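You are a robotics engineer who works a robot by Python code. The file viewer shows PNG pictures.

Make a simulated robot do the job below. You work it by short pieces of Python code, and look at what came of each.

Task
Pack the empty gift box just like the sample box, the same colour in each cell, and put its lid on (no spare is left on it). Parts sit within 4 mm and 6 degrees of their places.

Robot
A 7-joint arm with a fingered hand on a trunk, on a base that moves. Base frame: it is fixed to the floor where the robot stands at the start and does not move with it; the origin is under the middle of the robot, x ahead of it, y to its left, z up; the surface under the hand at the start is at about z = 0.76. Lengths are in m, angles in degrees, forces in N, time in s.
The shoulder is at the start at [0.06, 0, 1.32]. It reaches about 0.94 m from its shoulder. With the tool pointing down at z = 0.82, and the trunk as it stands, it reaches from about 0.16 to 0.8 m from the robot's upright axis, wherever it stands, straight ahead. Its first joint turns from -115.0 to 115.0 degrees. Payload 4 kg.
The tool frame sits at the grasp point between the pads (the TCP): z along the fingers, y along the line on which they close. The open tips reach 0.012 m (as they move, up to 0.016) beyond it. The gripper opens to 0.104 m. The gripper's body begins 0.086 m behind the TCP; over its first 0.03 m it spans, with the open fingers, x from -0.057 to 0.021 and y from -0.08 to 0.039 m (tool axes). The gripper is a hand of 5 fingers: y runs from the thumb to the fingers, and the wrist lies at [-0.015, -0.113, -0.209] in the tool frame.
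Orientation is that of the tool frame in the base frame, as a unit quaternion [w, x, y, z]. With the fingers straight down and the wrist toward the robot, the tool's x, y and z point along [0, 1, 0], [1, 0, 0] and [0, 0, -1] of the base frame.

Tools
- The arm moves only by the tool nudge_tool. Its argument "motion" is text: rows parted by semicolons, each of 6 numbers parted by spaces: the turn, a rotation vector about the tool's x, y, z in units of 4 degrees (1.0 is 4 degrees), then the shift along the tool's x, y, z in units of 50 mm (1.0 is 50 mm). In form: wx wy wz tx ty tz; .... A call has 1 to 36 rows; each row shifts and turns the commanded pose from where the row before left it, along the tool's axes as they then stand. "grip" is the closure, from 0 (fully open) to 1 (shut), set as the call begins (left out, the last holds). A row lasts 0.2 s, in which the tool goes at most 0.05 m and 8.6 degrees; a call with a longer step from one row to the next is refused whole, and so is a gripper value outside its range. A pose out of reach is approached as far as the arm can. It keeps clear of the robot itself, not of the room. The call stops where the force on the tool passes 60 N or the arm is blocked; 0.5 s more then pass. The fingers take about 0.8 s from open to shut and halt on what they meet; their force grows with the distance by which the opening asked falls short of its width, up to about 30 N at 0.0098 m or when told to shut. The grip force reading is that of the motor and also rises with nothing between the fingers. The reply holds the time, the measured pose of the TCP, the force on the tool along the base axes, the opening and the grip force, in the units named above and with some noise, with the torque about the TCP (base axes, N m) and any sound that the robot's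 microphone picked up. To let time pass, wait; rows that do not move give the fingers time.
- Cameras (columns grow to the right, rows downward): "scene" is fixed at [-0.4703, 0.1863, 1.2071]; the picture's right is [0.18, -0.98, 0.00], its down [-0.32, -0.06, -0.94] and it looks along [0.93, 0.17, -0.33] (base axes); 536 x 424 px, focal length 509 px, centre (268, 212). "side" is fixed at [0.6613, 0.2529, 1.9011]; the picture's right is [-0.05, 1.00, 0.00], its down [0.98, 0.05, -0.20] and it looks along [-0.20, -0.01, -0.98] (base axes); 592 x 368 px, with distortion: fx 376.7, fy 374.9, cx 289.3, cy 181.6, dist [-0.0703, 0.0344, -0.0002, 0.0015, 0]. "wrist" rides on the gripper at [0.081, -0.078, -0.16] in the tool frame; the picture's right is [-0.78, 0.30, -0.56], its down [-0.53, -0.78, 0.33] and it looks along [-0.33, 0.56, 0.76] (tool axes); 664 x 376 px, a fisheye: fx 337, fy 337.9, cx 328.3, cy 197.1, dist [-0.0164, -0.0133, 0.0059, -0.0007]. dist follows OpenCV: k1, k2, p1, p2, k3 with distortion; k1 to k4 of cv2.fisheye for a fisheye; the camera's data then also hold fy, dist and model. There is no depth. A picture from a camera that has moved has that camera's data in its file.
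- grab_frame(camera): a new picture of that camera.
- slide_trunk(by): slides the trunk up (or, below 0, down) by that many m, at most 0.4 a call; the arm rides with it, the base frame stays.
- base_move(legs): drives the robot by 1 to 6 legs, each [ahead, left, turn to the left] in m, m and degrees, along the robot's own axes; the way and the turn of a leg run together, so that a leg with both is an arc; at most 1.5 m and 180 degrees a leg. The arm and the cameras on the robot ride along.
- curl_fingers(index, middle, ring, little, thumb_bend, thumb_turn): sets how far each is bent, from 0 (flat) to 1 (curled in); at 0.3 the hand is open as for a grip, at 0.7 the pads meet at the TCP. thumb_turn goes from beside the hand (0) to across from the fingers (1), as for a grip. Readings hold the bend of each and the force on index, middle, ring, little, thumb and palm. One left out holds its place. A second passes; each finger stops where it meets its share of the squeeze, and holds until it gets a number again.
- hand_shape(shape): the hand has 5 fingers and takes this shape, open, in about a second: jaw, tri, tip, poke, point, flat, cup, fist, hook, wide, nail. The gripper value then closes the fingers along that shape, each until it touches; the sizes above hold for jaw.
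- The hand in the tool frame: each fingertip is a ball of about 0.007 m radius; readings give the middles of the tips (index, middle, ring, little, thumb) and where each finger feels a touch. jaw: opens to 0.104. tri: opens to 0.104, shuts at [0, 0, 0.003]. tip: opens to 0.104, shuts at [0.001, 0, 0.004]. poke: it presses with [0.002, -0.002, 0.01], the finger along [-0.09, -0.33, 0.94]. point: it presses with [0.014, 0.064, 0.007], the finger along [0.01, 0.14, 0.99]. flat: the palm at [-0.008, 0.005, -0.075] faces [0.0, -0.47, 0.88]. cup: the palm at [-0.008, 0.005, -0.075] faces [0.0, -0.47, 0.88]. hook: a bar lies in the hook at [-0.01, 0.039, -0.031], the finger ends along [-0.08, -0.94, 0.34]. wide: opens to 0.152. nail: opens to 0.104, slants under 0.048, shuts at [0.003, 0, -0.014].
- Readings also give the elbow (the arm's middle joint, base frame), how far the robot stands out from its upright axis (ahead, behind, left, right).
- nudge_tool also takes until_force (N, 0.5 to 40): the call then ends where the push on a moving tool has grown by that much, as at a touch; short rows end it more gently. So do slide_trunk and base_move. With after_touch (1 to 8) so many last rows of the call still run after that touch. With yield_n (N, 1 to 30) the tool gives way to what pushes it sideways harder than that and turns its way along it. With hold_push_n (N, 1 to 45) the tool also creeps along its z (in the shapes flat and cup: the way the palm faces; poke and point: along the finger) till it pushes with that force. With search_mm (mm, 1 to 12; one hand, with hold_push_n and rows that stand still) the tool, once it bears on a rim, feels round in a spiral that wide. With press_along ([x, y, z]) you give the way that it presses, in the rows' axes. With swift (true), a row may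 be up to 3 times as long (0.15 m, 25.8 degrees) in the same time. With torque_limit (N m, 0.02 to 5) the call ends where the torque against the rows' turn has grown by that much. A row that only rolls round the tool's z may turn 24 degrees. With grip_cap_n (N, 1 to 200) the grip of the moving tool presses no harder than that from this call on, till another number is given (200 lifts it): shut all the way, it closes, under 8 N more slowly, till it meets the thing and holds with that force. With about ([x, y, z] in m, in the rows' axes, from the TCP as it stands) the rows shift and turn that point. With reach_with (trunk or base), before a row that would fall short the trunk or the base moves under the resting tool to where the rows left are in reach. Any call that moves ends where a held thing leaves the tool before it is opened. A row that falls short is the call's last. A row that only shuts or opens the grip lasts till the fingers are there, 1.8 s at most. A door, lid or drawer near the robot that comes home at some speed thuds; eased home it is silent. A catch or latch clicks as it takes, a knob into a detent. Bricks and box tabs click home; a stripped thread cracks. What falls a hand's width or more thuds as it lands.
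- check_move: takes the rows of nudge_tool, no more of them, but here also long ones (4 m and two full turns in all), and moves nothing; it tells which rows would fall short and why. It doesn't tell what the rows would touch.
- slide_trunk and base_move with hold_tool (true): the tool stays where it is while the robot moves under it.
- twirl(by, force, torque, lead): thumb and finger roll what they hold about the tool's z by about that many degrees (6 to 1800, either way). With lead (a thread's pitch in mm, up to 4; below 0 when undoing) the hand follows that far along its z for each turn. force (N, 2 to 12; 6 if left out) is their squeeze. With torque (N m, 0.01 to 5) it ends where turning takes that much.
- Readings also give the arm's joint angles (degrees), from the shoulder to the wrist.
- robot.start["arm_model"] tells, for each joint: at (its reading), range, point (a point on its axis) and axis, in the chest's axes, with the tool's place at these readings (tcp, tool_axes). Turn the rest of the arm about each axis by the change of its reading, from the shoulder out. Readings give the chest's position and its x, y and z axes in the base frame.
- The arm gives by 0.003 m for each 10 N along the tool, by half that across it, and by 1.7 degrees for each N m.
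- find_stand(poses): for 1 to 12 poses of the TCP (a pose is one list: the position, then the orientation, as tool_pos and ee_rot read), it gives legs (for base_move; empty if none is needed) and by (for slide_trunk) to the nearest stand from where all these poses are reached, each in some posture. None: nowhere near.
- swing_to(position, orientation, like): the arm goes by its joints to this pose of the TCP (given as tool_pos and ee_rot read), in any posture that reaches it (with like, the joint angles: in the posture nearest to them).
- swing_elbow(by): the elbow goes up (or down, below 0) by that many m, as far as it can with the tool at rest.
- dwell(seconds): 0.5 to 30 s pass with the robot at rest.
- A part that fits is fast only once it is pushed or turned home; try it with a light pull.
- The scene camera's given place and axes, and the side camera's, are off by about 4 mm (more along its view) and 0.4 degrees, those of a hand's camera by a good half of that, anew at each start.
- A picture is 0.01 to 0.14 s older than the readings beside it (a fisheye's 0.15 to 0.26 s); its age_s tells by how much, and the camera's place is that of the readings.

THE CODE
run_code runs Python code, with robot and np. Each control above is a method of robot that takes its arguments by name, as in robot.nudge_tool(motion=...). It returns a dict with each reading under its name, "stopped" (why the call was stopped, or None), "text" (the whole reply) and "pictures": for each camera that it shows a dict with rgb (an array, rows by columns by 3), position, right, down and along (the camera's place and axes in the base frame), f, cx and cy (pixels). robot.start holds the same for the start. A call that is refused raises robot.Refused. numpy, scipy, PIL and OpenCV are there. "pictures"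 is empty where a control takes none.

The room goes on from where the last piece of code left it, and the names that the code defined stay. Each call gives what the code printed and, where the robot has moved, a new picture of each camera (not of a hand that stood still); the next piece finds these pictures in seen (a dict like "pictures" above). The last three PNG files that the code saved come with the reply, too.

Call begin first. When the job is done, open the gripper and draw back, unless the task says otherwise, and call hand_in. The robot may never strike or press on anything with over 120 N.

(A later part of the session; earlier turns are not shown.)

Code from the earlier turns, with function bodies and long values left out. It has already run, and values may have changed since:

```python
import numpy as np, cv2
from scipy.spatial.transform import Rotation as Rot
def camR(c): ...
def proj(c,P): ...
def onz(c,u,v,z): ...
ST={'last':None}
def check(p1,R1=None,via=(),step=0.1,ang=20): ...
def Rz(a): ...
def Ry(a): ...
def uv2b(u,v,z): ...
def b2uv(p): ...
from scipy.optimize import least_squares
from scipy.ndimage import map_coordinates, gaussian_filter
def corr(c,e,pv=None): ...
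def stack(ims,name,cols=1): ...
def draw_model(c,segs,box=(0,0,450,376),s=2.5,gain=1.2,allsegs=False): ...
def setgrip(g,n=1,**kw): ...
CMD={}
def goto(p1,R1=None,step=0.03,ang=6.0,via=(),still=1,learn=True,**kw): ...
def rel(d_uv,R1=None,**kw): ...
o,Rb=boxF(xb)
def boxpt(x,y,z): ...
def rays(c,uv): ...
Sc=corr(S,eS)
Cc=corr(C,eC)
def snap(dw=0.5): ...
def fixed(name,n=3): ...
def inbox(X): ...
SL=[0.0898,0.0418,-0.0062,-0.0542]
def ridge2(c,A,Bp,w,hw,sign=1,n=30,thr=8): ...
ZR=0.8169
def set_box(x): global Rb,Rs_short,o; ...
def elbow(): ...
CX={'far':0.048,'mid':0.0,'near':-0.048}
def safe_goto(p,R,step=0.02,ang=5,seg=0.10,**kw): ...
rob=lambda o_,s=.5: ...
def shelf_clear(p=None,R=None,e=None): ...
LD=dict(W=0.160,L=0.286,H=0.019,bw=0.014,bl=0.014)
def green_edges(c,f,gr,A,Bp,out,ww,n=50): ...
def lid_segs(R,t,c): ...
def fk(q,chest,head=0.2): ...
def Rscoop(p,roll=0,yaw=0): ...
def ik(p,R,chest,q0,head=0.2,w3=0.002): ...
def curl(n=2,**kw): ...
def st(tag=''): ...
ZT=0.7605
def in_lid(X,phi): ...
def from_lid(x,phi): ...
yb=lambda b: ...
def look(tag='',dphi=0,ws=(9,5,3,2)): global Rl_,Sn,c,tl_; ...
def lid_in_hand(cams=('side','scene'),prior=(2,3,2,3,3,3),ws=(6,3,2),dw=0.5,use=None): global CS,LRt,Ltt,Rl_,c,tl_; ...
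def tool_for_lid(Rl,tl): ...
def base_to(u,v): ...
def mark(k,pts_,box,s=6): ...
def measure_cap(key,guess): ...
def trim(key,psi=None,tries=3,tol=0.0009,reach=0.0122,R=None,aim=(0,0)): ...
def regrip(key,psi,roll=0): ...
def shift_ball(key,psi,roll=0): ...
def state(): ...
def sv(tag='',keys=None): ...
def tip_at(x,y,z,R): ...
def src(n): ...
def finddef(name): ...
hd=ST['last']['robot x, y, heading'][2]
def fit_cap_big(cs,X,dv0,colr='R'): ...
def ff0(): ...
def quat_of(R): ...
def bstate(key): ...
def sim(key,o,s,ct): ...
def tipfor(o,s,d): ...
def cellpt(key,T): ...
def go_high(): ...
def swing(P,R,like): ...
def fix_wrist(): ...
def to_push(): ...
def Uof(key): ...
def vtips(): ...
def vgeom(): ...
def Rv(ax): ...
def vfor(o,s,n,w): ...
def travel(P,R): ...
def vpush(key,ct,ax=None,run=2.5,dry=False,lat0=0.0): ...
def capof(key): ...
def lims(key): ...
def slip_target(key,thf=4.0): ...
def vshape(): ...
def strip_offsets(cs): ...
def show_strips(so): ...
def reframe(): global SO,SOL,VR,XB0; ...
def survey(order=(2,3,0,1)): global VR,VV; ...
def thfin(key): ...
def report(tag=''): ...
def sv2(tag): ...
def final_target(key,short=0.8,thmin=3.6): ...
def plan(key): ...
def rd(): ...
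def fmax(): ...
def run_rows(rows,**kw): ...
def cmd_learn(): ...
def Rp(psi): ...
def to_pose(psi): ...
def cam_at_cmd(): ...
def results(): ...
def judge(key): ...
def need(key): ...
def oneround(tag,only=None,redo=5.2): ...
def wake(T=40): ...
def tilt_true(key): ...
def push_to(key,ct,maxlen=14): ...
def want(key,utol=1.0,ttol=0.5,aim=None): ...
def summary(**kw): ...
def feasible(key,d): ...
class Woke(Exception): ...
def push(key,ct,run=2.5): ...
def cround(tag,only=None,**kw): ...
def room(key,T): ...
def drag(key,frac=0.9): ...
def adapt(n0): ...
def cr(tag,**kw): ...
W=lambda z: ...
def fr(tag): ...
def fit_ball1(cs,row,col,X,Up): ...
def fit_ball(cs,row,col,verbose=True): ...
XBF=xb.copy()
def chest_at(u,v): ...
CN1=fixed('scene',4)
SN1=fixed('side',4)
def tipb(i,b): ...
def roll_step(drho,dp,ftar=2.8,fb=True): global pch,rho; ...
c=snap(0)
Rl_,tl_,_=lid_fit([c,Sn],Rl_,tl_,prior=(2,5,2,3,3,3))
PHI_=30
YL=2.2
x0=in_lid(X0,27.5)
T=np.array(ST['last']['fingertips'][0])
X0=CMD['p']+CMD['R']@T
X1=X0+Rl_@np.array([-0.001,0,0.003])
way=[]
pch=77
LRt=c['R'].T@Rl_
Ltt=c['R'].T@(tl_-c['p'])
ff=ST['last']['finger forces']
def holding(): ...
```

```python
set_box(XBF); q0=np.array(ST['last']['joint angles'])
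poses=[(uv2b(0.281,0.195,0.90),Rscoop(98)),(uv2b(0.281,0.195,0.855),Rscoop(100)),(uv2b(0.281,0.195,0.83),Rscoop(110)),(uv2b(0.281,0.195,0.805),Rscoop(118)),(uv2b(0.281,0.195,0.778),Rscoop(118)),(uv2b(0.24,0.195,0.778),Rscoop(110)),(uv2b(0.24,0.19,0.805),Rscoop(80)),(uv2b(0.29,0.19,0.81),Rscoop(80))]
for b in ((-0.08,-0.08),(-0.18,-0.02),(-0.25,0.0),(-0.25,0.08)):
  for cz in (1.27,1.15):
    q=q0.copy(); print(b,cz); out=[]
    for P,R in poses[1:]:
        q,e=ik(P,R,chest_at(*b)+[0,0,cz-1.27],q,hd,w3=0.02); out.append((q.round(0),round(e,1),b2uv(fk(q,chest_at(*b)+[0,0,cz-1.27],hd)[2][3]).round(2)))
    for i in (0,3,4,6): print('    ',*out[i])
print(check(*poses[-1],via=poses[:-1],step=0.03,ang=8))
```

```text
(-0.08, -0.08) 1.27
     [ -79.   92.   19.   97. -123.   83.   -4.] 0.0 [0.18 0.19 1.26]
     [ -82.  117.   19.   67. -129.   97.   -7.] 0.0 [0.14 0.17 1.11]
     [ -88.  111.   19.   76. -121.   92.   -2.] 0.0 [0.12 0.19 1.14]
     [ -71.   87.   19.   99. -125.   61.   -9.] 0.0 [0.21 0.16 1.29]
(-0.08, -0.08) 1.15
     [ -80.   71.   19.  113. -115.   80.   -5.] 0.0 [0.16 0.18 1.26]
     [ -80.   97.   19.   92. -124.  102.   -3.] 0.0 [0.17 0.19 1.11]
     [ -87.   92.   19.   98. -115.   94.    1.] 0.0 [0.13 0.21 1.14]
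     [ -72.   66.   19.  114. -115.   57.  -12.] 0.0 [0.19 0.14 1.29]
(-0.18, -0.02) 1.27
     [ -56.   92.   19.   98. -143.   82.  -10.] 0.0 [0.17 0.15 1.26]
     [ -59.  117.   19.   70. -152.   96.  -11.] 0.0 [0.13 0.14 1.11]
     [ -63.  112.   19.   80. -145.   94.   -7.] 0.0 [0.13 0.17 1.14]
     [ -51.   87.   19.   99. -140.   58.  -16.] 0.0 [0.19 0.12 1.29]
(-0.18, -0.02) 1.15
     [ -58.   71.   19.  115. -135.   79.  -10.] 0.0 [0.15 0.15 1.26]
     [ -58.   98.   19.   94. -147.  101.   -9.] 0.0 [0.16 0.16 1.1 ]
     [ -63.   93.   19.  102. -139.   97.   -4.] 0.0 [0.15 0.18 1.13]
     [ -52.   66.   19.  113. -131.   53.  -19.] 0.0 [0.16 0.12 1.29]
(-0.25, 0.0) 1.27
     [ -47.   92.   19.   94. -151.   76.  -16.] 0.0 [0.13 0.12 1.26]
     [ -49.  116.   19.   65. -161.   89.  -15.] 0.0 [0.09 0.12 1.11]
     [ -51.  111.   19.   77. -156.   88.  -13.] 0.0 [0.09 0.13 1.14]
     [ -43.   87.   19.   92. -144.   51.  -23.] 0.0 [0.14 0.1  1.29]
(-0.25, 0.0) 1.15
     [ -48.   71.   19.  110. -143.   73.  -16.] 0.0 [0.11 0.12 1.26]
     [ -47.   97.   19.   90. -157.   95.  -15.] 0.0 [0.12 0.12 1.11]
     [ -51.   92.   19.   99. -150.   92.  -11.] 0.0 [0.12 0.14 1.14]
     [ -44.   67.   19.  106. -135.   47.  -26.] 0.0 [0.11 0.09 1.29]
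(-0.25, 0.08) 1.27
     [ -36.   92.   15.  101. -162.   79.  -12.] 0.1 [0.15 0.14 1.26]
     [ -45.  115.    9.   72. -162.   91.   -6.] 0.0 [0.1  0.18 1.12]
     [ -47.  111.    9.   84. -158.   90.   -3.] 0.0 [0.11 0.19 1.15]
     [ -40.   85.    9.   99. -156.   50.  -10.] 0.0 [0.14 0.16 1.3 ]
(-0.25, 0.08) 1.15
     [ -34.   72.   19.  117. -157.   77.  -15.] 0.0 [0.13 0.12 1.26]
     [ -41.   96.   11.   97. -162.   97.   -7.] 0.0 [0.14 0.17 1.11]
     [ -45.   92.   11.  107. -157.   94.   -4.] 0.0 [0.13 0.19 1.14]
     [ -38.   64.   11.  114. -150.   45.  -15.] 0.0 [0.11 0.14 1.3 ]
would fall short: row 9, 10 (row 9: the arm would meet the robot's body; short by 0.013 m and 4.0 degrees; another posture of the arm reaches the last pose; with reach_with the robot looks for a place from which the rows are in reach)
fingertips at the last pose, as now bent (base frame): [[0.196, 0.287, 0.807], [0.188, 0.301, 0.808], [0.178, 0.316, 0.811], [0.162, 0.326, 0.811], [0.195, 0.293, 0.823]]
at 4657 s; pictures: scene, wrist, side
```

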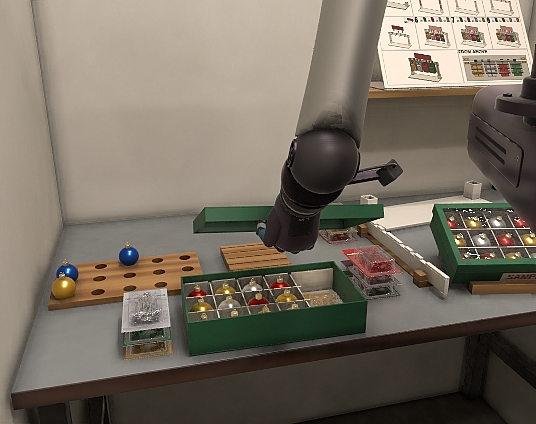

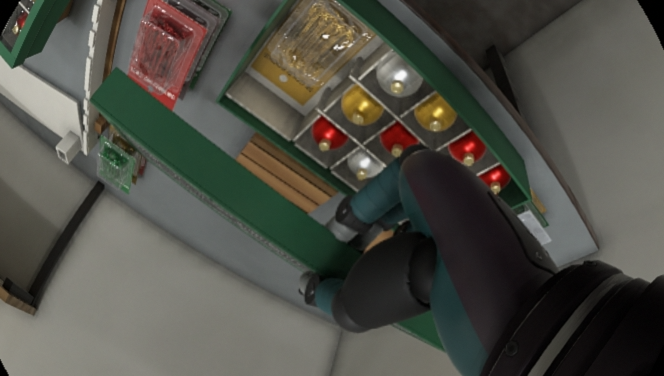

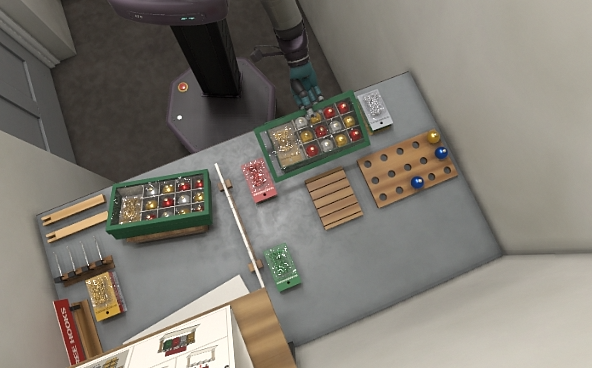

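```python
base_to(-0.135,-0.115); st(); elbow()
print(check(*poses[-1],via=poses[:-1],step=0.03,ang=8).split('\n')[0])
safe_goto(uv2b(0.281,0.195,0.91),Rscoop(98),step=0.01,ang=2); st(); elbow()
print(check(*poses[-1],via=poses[1:-1],step=0.03,ang=8).split('\n')[0])
lid_in_hand()
stack([draw_model(CS[0],lid_segs(Rl_,tl_,CS[0]),(0,0,664,376),2.0),draw_model(CS[1],lid_segs(Rl_,tl_,CS[1]),(240,70,400,200),4)],'a.png',2)
draw_model(CS[2],lid_segs(Rl_,tl_,CS[2]),(160,200,410,380),6).save('b.png')
```

```text
base at [-0.134 -0.118  0.   ] 0.3 chest z 1.2706 None
 index at [320.3 111.9 947.8] F [-0.1 -0.6  0.3] ff [4.5, 1.3, 0.4, 0.8, 6.6, 0.0] bend [0.71, 0.72, 0.72, 0.72, 0.65, 1.0] touch: [[0.0055, -0.0033, 0.0064], [-0.0094, -0.005, 0.0041], -, [-0.0446, 0.0023, -0.0251], [0.0002, -0.0153, -0.017]] 
  elbow [0.176 0.047 1.416] [-59.4, 65.4, 18.8, 113.8, -127.7, 59.5, -15.8]
would fall short: row 9, 10 (row 9: the arm would meet the robot's body; short by 0.011 m and 3.0 degrees; another posture of the arm reaches the last pose; with reach_with the robot looks for a place from which the rows are in reach)
 index at [284.4 189.8 907.5] F [-0.3 -0.1  0.6] ff [4.5, 1.4, 0.3, 0.9, 6.5, 0.1] bend [0.71, 0.72, 0.72, 0.72, 0.65, 1.0] touch: [[0.0057, -0.003, 0.0065], [-0.0099, -0.0046, 0.0049], -, [-0.0452, 0.0019, -0.0249], [-0.0005, -0.0147, -0.0171]] 
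  elbow [0.136 0.125 1.325] [-74.6, 80.8, 19.0, 96.7, -121.1, 74.9, -13.9]
would fall short: row 5, 6 (row 5: the arm would meet the robot's body; short by 0.011 m and 3.0 degrees; another posture of the arm reaches the last pose; with reach_with the robot looks for a place from which the rows are in reach)
  lid at [337.3 186.7 901.9] rpy [ 3.47 14.29  1.78]  [(0, 1, 12), (0, 5, 9), (0, 6, 7), (1, 0, 38), (1, 1, 45), (1, 2, 40), (1, 4, 8), (1, 5, 17), (1, 7, 30), (2, 0, 33), (2, 1, 37), (2, 3, 32), (2, 4, 9), (2, 5, 20), (2, 6, 20)] rms 0.50
   in hand [ 9.3 15.4 55.7] [-22.1  -0.8   3.6]
at 4662 s; pictures: scene, wrist, side, b.png
```

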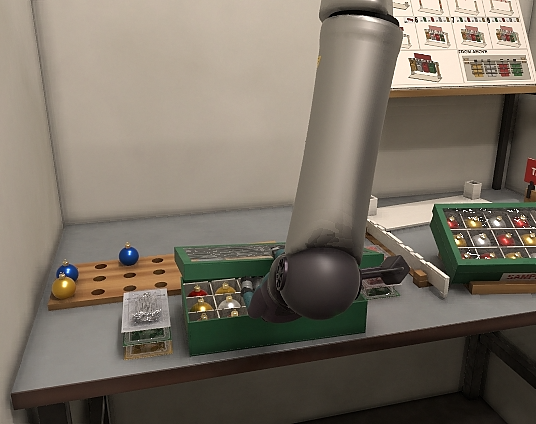

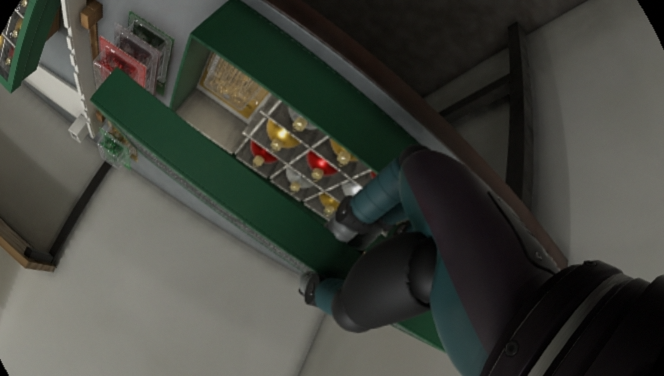

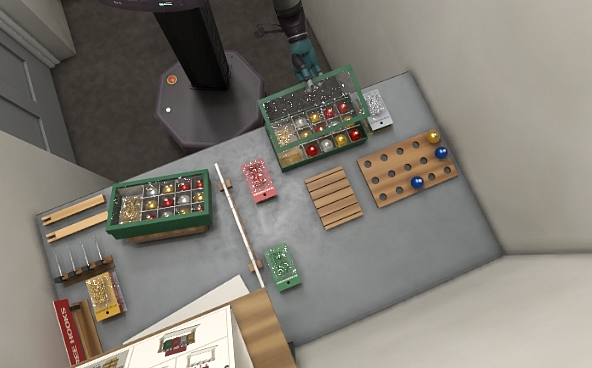

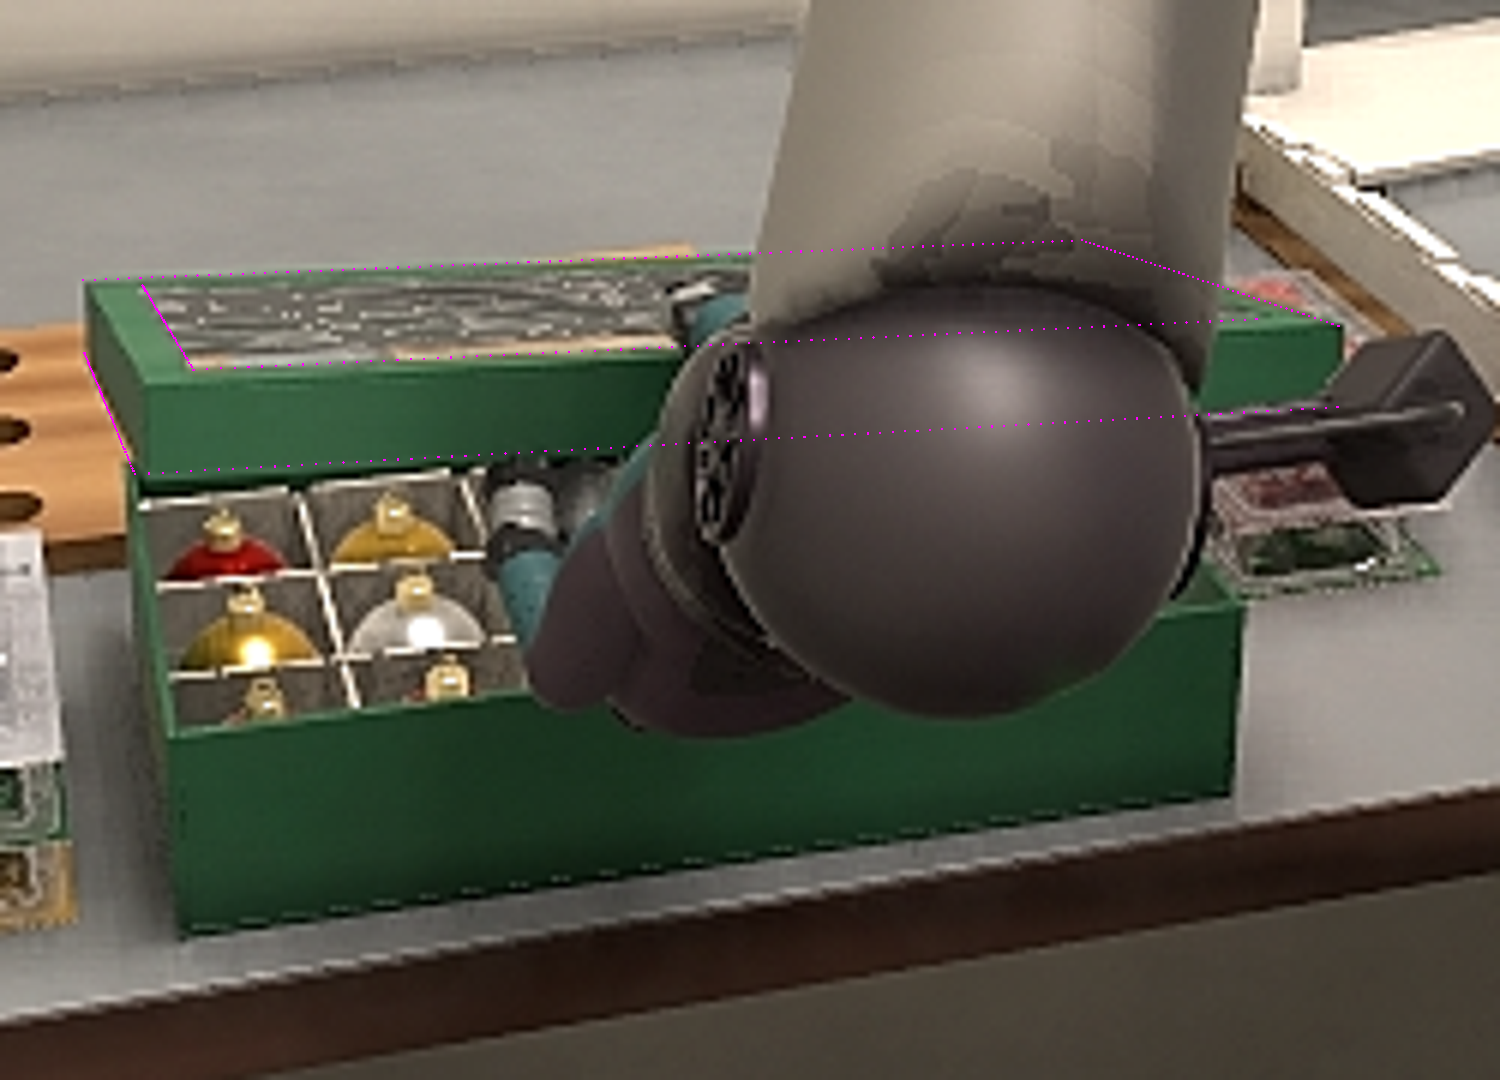

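```python
def cub_edges(R,t,W,L,z0,z1,cam):
    # silhouette edges of a cuboid (t: middle at height 0 of its frame), each with an outward direction
    cp=R.T@(np.array(cam)-t); h=np.array([W/2,L/2,(z1-z0)/2]); m=np.array([0,0,(z0+z1)/2]); cp=cp-m; out=[]
    for a in range(3):
        b,c_=(a+1)%3,(a+2)%3
        for sb in (1,-1):
            for sc in (1,-1):
                vb=sb*cp[b]>h[b]; vc=sc*cp[c_]>h[c_]
                if vb!=vc:
                    P=np.zeros(3); P[b]=sb*h[b]; P[c_]=sc*h[c_]; A=P.copy(); B=P.copy(); A[a]=-h[a]; B[a]=h[a]; n=np.zeros(3); n[b]=sb; n[c_]=sc
                    out.append(((a,sb,sc),t+R@(A+m),t+R@(B+m),R@n))
    return out
def box_edges(c,R=None,t=None): return cub_edges(Rb if R is None else R,boxpt(0,0,0) if t is None else t,0.154,0.280,ZT,ZR,c['position'])
stack([draw_model(SN1,[(e[1],e[2],True) for e in box_edges(SN1)],(255,85,385,180),8,gain=1.4),draw_model(CN1,[(e[1],e[2],True) for e in box_edges(CN1)],(170,250,380,365),5,gain=1.4)],'a.png',1)
print(finddef('green_edges')); print(finddef('lid_model')); print(finddef('corr'))
```

```text
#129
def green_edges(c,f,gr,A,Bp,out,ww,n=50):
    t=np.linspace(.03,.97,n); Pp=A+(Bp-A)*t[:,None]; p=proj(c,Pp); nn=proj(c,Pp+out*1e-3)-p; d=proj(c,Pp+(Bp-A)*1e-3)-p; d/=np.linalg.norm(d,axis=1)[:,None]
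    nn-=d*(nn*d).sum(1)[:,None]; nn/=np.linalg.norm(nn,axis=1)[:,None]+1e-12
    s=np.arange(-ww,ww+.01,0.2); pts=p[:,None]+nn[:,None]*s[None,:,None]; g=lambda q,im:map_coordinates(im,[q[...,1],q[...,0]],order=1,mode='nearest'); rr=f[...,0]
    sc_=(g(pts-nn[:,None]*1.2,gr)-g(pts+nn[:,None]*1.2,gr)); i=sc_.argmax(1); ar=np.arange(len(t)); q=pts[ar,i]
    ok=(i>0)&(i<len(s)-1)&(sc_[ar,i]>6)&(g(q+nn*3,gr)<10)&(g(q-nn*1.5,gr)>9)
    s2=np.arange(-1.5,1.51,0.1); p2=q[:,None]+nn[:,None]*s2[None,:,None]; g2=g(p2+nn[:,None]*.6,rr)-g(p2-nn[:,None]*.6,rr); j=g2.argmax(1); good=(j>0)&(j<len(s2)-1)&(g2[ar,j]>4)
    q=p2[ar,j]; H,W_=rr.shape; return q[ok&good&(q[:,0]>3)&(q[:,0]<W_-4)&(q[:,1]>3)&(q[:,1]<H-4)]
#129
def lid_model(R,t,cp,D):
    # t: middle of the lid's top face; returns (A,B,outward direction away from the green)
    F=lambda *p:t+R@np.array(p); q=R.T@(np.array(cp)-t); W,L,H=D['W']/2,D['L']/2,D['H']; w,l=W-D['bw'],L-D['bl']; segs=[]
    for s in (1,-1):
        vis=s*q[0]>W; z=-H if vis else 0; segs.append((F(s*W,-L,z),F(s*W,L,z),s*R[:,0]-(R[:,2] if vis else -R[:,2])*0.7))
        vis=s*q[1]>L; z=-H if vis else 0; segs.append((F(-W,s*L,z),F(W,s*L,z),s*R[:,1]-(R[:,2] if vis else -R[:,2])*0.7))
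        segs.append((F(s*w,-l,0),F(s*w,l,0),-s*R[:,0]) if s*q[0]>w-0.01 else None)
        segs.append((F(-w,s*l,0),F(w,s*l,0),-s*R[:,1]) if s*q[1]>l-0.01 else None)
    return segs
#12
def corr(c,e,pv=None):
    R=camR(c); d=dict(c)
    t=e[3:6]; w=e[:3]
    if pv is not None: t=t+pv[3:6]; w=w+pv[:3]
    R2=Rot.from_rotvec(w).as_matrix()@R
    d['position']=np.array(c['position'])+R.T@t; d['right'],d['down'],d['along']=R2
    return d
at 4662 s; pictures: a.png
```

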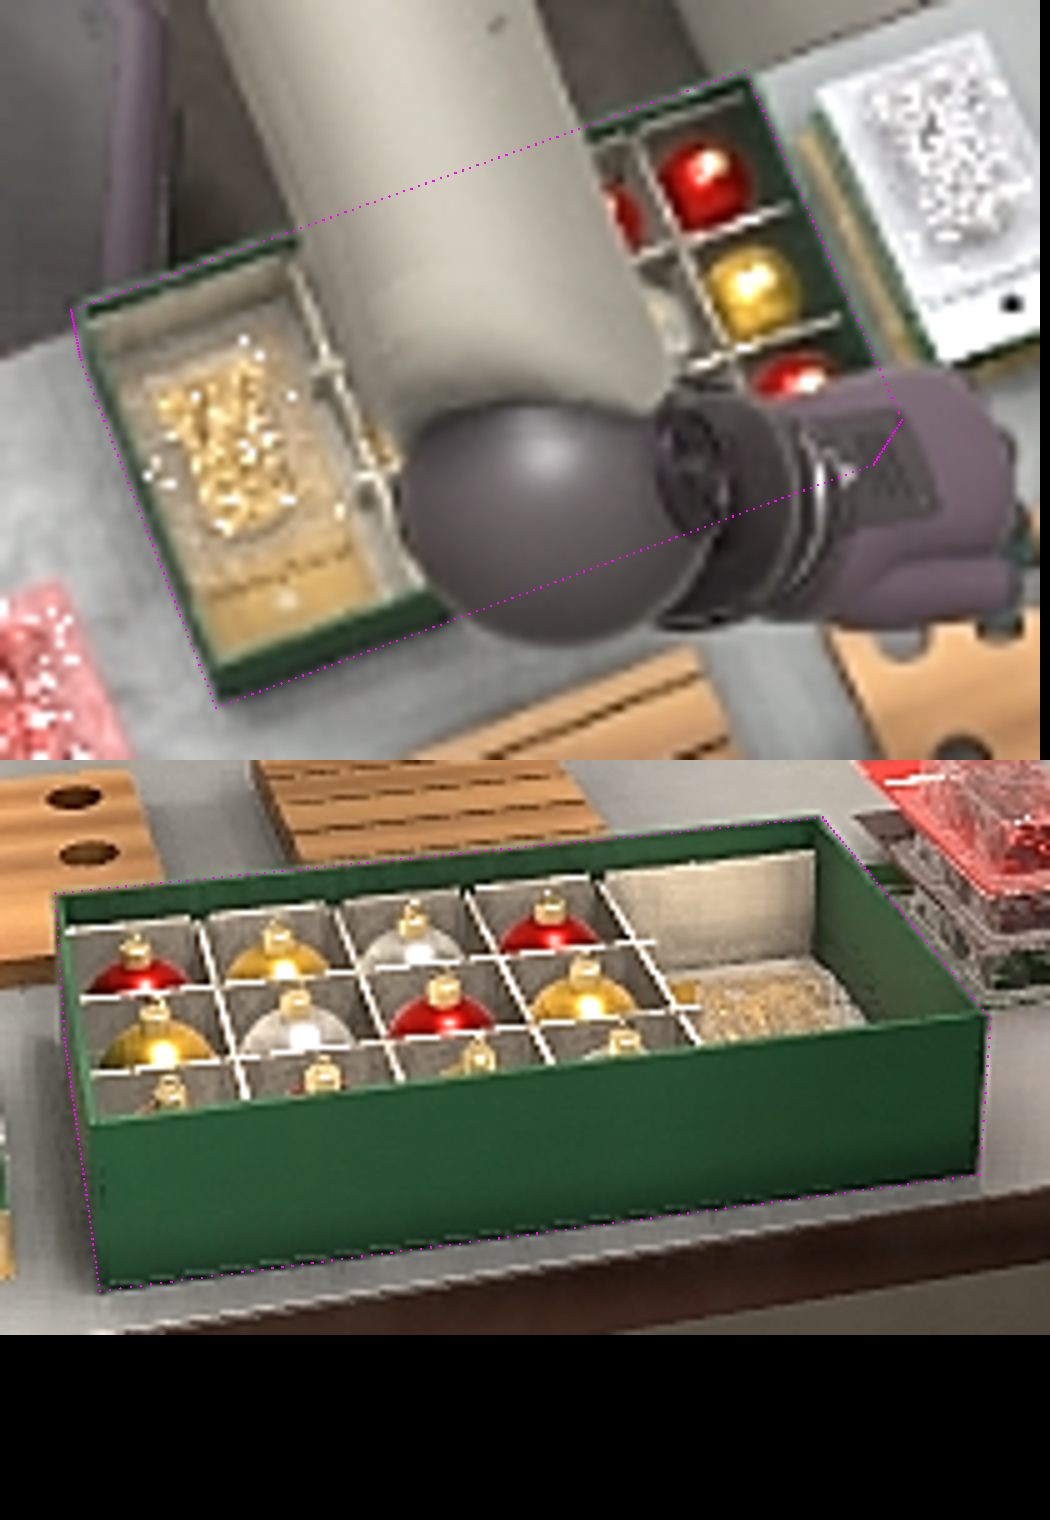

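```python
safe_goto(uv2b(0.16,0.20,0.93),Rscoop(95),step=0.01,ang=2); st(); elbow()
SN2=fixed('side',8); CN2=fixed('scene',4)
def prep(c):
    if '_g' not in c:
        f=gaussian_filter(c['rgb'].astype(float),(0.6,0.6,0)); c['_g']=(f,f[...,1]-(f[...,0]+f[...,2])/2)
    return c['_g']
def edge_obs(c,segs,w,n=50):
    f,gr=prep(c); ob=[]
    for nm,A,Bp,out in segs:
        q=green_edges(c,f,gr,A,Bp,out,w,n=max(8,min(n,int(np.linalg.norm(np.diff(proj(c,np.array([A,Bp])),axis=0))/1.5))))
        if len(q)>=4: ob.append((nm,rays(c,q)))
    return ob
def edge_res(c,segs,ob,bias=0.0):
    S={s[0]:s for s in segs}; out=[]; Rc=camR(c); cp=np.array(c['position'])
    for nm,rr in ob:
        if nm not in S: out.append(np.zeros(len(rr))); continue
        _,A,Bp,o_=S[nm]; n=np.cross(A-cp,Bp-cp); n/=np.linalg.norm(n); n*=np.sign(n@o_); out.append((rr@Rc)@n*c['f']-bias)
    return out
def cal_cam(c,sig=(0.006,0.006,0.006,0.003,0.003,0.006),ws=(3,2,1.5),skip=(),fitbias=True,verbose=True):
    x=np.zeros(7); sg=np.r_[sig,0.5 if fitbias else 1e-4]
    for w in ws:
        k=corr(c,x[:6]); segs=[s for s in box_edges(k) if s[0] not in skip]; ob=edge_obs(k,segs,w)
        s=least_squares(lambda x:np.r_[rob(np.concatenate(edge_res(corr(c,x[:6]),segs,ob,x[6])),.3),x/sg*0.3],x,x_scale=sg); x=s.x
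    k=corr(c,x[:6])
    if verbose: print('  cam',np.degrees(x[:3]).round(2),(x[3:6]*1000).round(1),'bias %.2f'%x[6],[(nm,len(r_),round(float(np.median(r_)),2),round(float(r_.std()),2)) for (nm,_),r_ in zip(ob,edge_res(k,segs,ob,x[6]))])
    return x
xS=cal_cam(SN2); xC=cal_cam(CN1); xC2=cal_cam(CN2)
k1=corr(SN2,xS[:6]); k2=corr(CN1,xC[:6])
stack([draw_model(k1,[(e[1],e[2],True) for e in box_edges(k1)],(255,85,385,180),8,gain=1.4),draw_model(k2,[(e[1],e[2],True) for e in box_edges(k2)],(170,250,380,365),5,gain=1.4)],'a.png',1)
```

```text
index at [165.1 194.8 927.6] F [-0.1 -0.5 -0.1] ff [4.4, 1.1, 0.3, 0.8, 6.2, 0.1] bend [0.71, 0.72, 0.72, 0.72, 0.65, 1.0] touch: [[0.0062, -0.0029, 0.0057], [-0.01, -0.0053, 0.0038], -, [-0.0451, 0.0017, -0.0249], [0.0009, -0.0153, -0.0175]] 
  elbow [0.097 0.157 1.338] [-82.6, 79.0, 28.7, 104.4, -111.3, 84.6, -9.5]
  cam [-0.02  0.01  0.27] [-0.1  0.  -0.4] bias 0.04 [((0, 1, 1), 4, 0.02, 0.08), ((0, -1, -1), 29, -0.03, 0.2), ((1, -1, 1), 40, -0.01, 0.26), ((2, 1, 1), 7, 0.0, 0.1), ((2, -1, -1), 7, 0.16, 0.66)]
  cam [-0.07 -0.04 -0.32] [ 1.   0.2 -3.5] bias 0.29 [((0, 1, -1), 14, -0.06, 0.74), ((0, -1, 1), 28, 0.01, 0.44), ((1, 1, 1), 46, -0.01, 0.24), ((1, -1, -1), 50, 0.01, 0.2), ((2, 1, 1), 15, 0.0, 0.18), ((2, -1, -1), 20, -0.04, 0.19)]
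  cam [0.1  0.37 0.13] [ 1.9 -0.4  4.6] bias 0.34 [((0, 1, -1), 22, -0.03, 0.64), ((1, 1, 1), 17, 0.07, 0.78), ((1, -1, -1), 19, -0.0, 0.25)]
at 4666 s; pictures: scene, wrist, side, a.png
```

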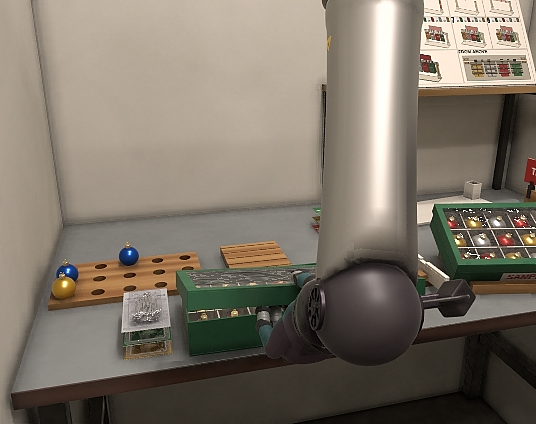

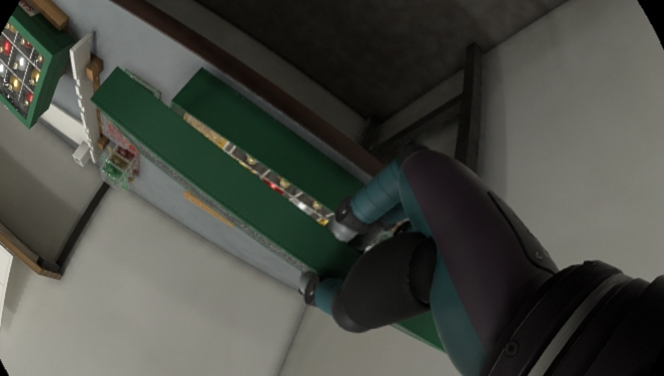

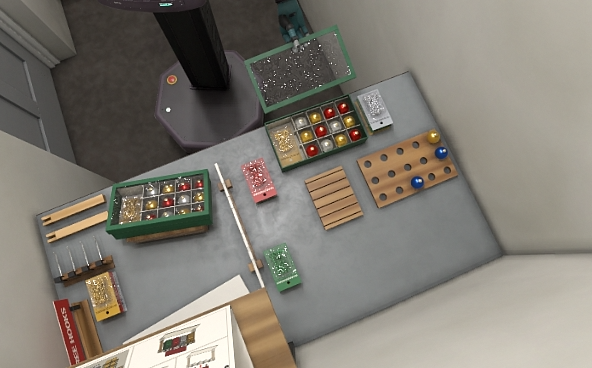

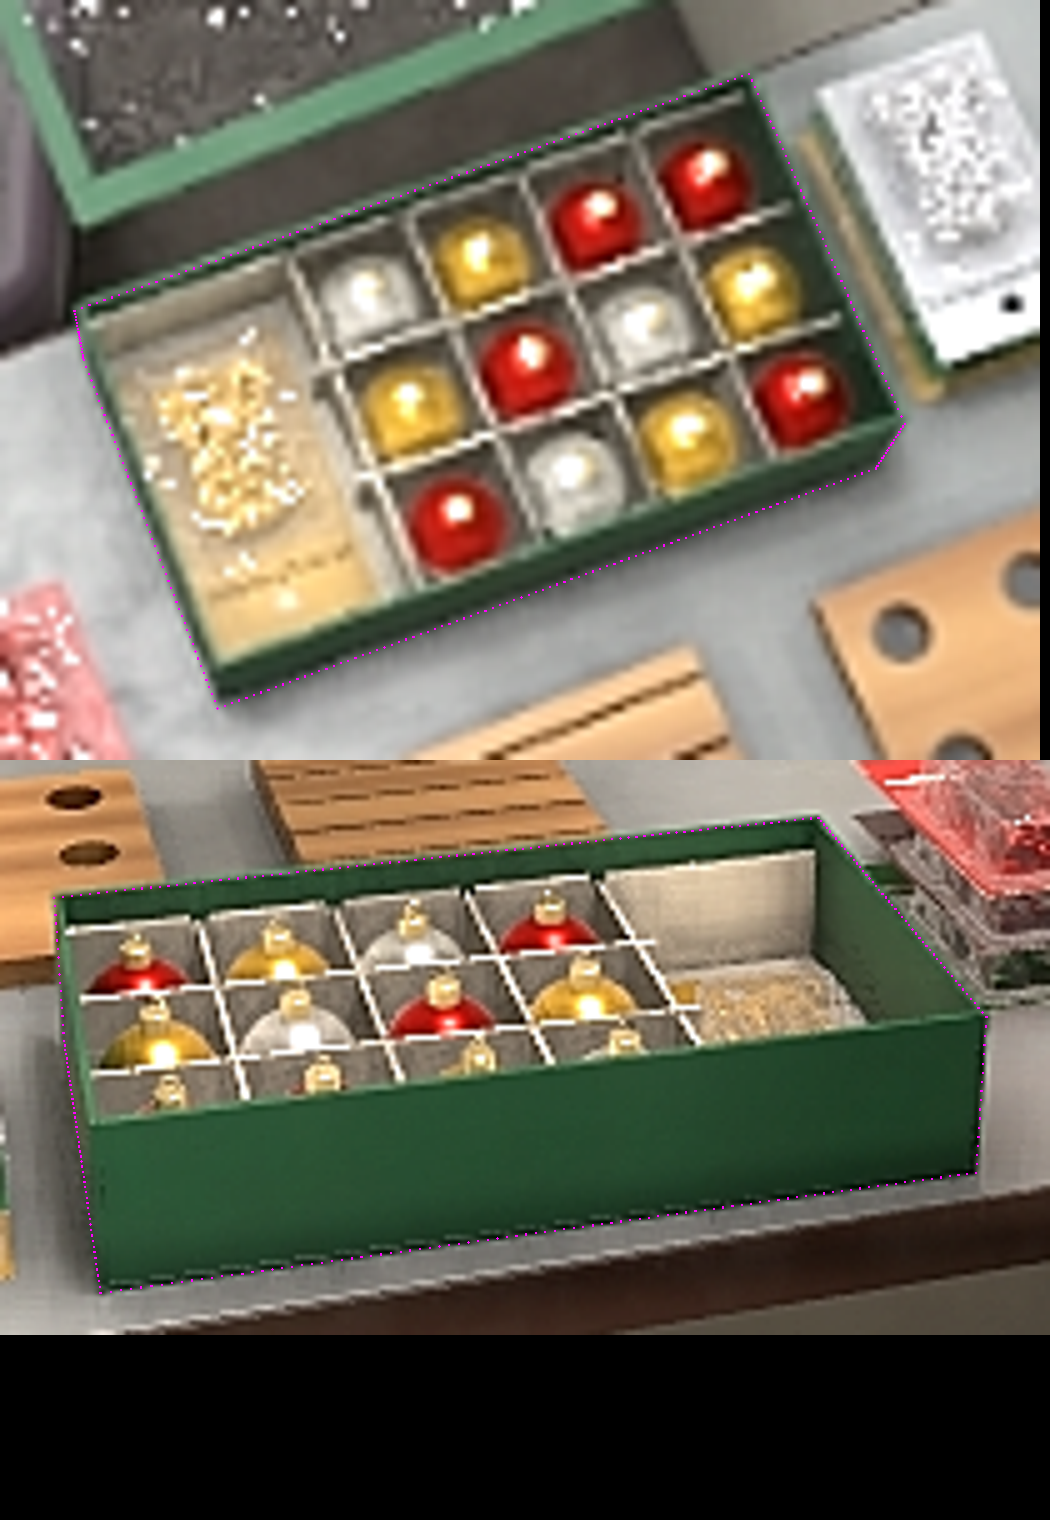

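```python
def lum_edges(c,A,Bp,out,ww,n=50,pol=1,thr=10):
    f,_=prep(c); im=f[...,0]; t=np.linspace(.05,.95,n); Pp=A+(Bp-A)*t[:,None]; p=proj(c,Pp); nn=proj(c,Pp+out*1e-3)-p; d=proj(c,Pp+(Bp-A)*1e-3)-p; d/=np.linalg.norm(d,axis=1)[:,None]
    nn-=d*(nn*d).sum(1)[:,None]; nn/=np.linalg.norm(nn,axis=1)[:,None]+1e-12; s=np.arange(-ww,ww+.01,0.05); pts=p[:,None]+nn[:,None]*s[None,:,None]; g=lambda q:map_coordinates(im,[q[...,1],q[...,0]],order=3,mode='nearest')
    sc=pol*(g(pts+nn[:,None]*.6)-g(pts-nn[:,None]*.6)); i=sc.argmax(1); ar=np.arange(n); return pts[ar,i][(i>0)&(i<len(s)-1)&(sc[ar,i]>thr)]
segs=[s for s in box_edges(SN2) if s[0] in ((0,1,1),(0,-1,-1),(1,-1,1))]
ob=[(nm,rays(SN2,lum_edges(SN2,A,B,o_,1.5))) for nm,A,B,o_ in segs]
print([(nm,len(r_),np.median(r_).round(2),np.polyfit(np.linspace(-1,1,len(r_)),r_,1)[0].round(2)) for (nm,_),r_ in zip(ob,edge_res(SN2,segs,ob))])
so=[]
for i,y in enumerate(SL):
    A,B=boxpt(-.068,y,0.8022),boxpt(.05,y,0.8022); q=ridge2(SN2,A,B,2,1.6,1,50,10); v=[(onz(SN2,*qq,0.8022)-A)@Rb[:,1]*1000 for qq in q]; print('short',i,len(q),np.median(v).round(2),'true',np.mean([SO[('y',i,r_)] for r_ in CX]).round(2))
for sg in (1,-1):
    A,B=boxpt(sg*.024,-.05,0.8022),boxpt(sg*.024,.13,0.8022); q=ridge2(SN2,A,B,2,1.6,1,60,10); v=[(onz(SN2,*qq,0.8022)-A)@Rb[:,0]*1000 for qq in q]; print('long',sg,len(q),np.median(v).round(2),'true',np.mean([SO[('x',sg,r_)] for r_ in range(4)]).round(2))
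lid_in_hand()
def lid_target(D,gap,phi,dy=0,yaw=0):
    R=Rb@Rz(yaw)@Ry(phi); Fb=boxpt(LD['W']/2-D,dy,ZR+gap); return R,Fb-R@np.array([LD['W']/2,0,-LD['H']])
Rl,tl=lid_target(0.038,0.018,4); p,R=tool_for_lid(Rl,tl); print(b2uv(p).round(4),Rot.from_matrix(Rscoop(108).T@R).as_rotvec(degrees=True).round(1))
print(check(p,R,via=[(uv2b(0.27,0.19,0.91),Rscoop(100))],step=0.02,ang=4).split('\n')[0])
```

```text
[((0, 1, 1), 50, np.float64(-0.11), np.float64(-0.19)), ((0, -1, -1), 50, np.float64(-0.24), np.float64(-0.0)), ((1, -1, 1), 50, np.float64(0.37), np.float64(0.31))]
short 0 46 2.44 true 0.8
short 1 39 2.35 true 0.65
short 2 46 2.63 true 0.76
short 3 47 1.53 true -0.11
long 1 55 -0.11 true 0.92
long -1 56 -0.6 true 0.44
  lid at [215.  191.2 920. ] rpy [ 4.07 16.73  1.31]  [(0, 1, 11), (0, 4, 18), (0, 5, 31), (1, 0, 9), (1, 1, 50), (1, 2, 15), (1, 4, 12), (1, 5, 19), (1, 7, 15), (2, 0, 28), (2, 1, 30), (2, 3, 30), (2, 4, 14), (2, 6, 20)] rms 0.61
   in hand [ 9.6 14.8 53.7] [-21.6  -0.6   3.7]
[0.2828 0.1928 0.8575] [-0.4 -0.  -3.8]
every row is in reach
at 4666 s; pictures: scene, wrist, side
```

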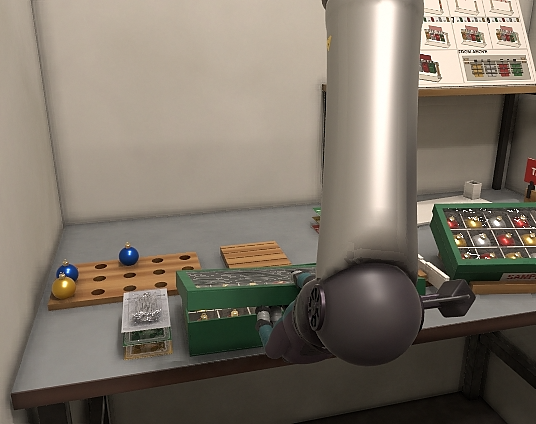

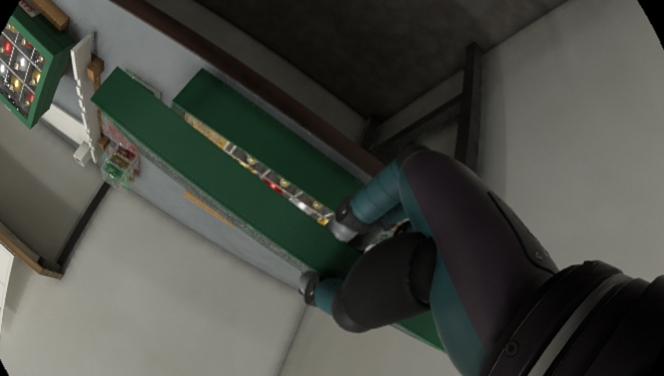

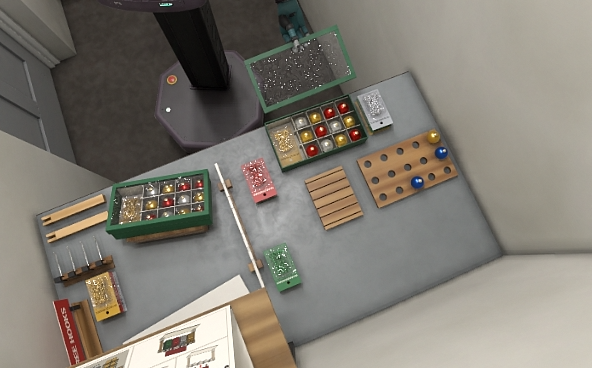

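```python
safe_goto(uv2b(0.27,0.19,0.91),Rscoop(100),step=0.01,ang=2); r=goto(p,R,step=0.004,ang=1,until_force=3,still=2); st(); elbow()
XS=np.zeros(6); k=dict(SN2); sh=Rb@np.array([0.0009,-0.0014,0]); XS[3:]=camR(SN2)@sh
def lid_edges(R,t,cam):
    e=cub_edges(R,t,LD['W'],LD['L'],-LD['H'],0,cam); F=lambda *p:t+R@np.array(p); q=R.T@(np.array(cam)-t); w,l=LD['W']/2-LD['bw'],LD['L']/2-LD['bl']
    if q[2]>0.02:
        for s in (1,-1):
            if s*q[0]>w-0.01: e.append((('w',0,s),F(s*w,-l,0),F(s*w,l,0),-s*R[:,0]))
            if s*q[1]>l-0.01: e.append((('w',1,s),F(-w,s*l,0),F(w,s*l,0),-s*R[:,1]))
    return e
def lid_fit2(cams,R0,t0,wts,biases,prior=(2,2,2,3,3,3),ws=(3,2,1.5),skip=(),verbose=True):
    x=np.zeros(6); un=lambda x:(R0@Rot.from_rotvec(np.radians(x[:3])).as_matrix(),t0+R0@x[3:]/1000)
    for w in ws:
        R,t=un(x); obs=[edge_obs(k,[s for s in lid_edges(R,t,k['position']) if (i,s[0]) not in skip],w*(2 if k.get('model')=='fisheye' else 1)) for i,k in enumerate(cams)]
        def parts(x): R,t=un(x); return [edge_res(k,lid_edges(R,t,k['position']),ob,b) for k,ob,b in zip(cams,obs,biases)]
        x=least_squares(lambda x:np.r_[np.concatenate([w_*rob(np.concatenate(p_+[np.zeros(1)]),.3) for p_,w_ in zip(parts(x),wts)]),0.3*x/np.array(prior)],x).x
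    R,t=un(x)
    if verbose:
        for ob,p_ in zip(obs,parts(x)): print('    ',' '.join('%s:%d/%.2f'%(''.join(map(str,nm)),len(r_),np.median(r_)) for (nm,_),r_ in zip(ob,p_)))
    return R,t
def lid_rel(R,t):
    e=Rot.from_matrix(Rb.T@R).as_euler('xyz',degrees=True); Fb=inbox(t+R@np.array([LD['W']/2,0,-LD['H']])); Nb=inbox(t+R@np.array([-LD['W']/2,0,-LD['H']]))
    print('  lid: D %.1f gap %.1f  y far %.1f near %.1f  roll %.2f slope %.2f yaw %.2f  near z %.1f'%((LD['W']/2-Fb[0])*1000,(Fb[2]-ZR)*1000,Fb[1]*1000,Nb[1]*1000,e[0],e[1],e[2],(Nb[2]-ZR)*1000)); return Fb,Nb,e
def see(R0=None,t0=None,prior=(2,2,2,3,3,3),ws=(3,2,1.5),verbose=True,pic=True,held=True,n=4,skip=()):
    global c,Cc,Sc,Rl_,tl_,LRt,Ltt
    c=snap(0); Cc=corr(fixed('scene',n),xC[:6]); Sc=corr(fixed('side',n),XS)
    if R0 is None: R0,t0=(c['R']@LRt,c['p']+c['R']@Ltt) if held else (Rl_,tl_)
    Rl_,tl_=lid_fit2([Cc,Sc,c],R0,t0,(1,0.7,0.15),(0.29,0.0,0.0),prior,ws,skip,verbose); out=lid_rel(Rl_,tl_)
    if held: LRt=c['R'].T@Rl_; Ltt=c['R'].T@(tl_-c['p'])
    if pic:
        sg=lambda k:[(e[1],e[2],True) for e in lid_edges(Rl_,tl_,k['position'])]
        stack([draw_model(Cc,sg(Cc),(170,240,390,365),8,gain=1.5)],'a.png',1); stack([draw_model(Sc,sg(Sc),(250,70,390,180),7,gain=1.3),draw_model(c,sg(c),(40,0,440,376),2.2,gain=1.5)],'b.png',2)
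    return out
see()
```

```text
index at [285.7 186.  856. ] F [ 0.1 -0.  -0.1] ff [4.5, 1.1, 0.2, 0.8, 6.1, 0.0] bend [0.71, 0.72, 0.72, 0.72, 0.65, 1.0] touch: [[0.0066, -0.0032, 0.0063], [-0.0098, -0.0055, 0.0041], -, [-0.0448, 0.0024, -0.0247], [-0.0005, -0.0152, -0.016]] 
  elbow [0.112 0.149 1.238] [-79.5, 95.2, 15.2, 82.2, -120.9, 82.1, -13.8]
     01-1:6/-0.01 0-11:6/0.96 111:35/0.01 1-1-1:8/0.56 211:8/0.11 w11:8/-1.24 w0-1:23/0.05
     011:30/1.31 0-1-1:23/0.55 1-11:31/0.08 w01:35/-0.06 w1-1:18/-0.92
     011:15/2.50 0-11:4/2.50 1-1-1:20/-1.16 2-1-1:25/1.27
  lid: D 35.6 gap 14.8  y far -1.0 near -1.3  roll 0.15 slope 4.42 yaw 0.09  near z 27.1
at 4673 s; pictures: scene, wrist, side, a.png, b.png
```

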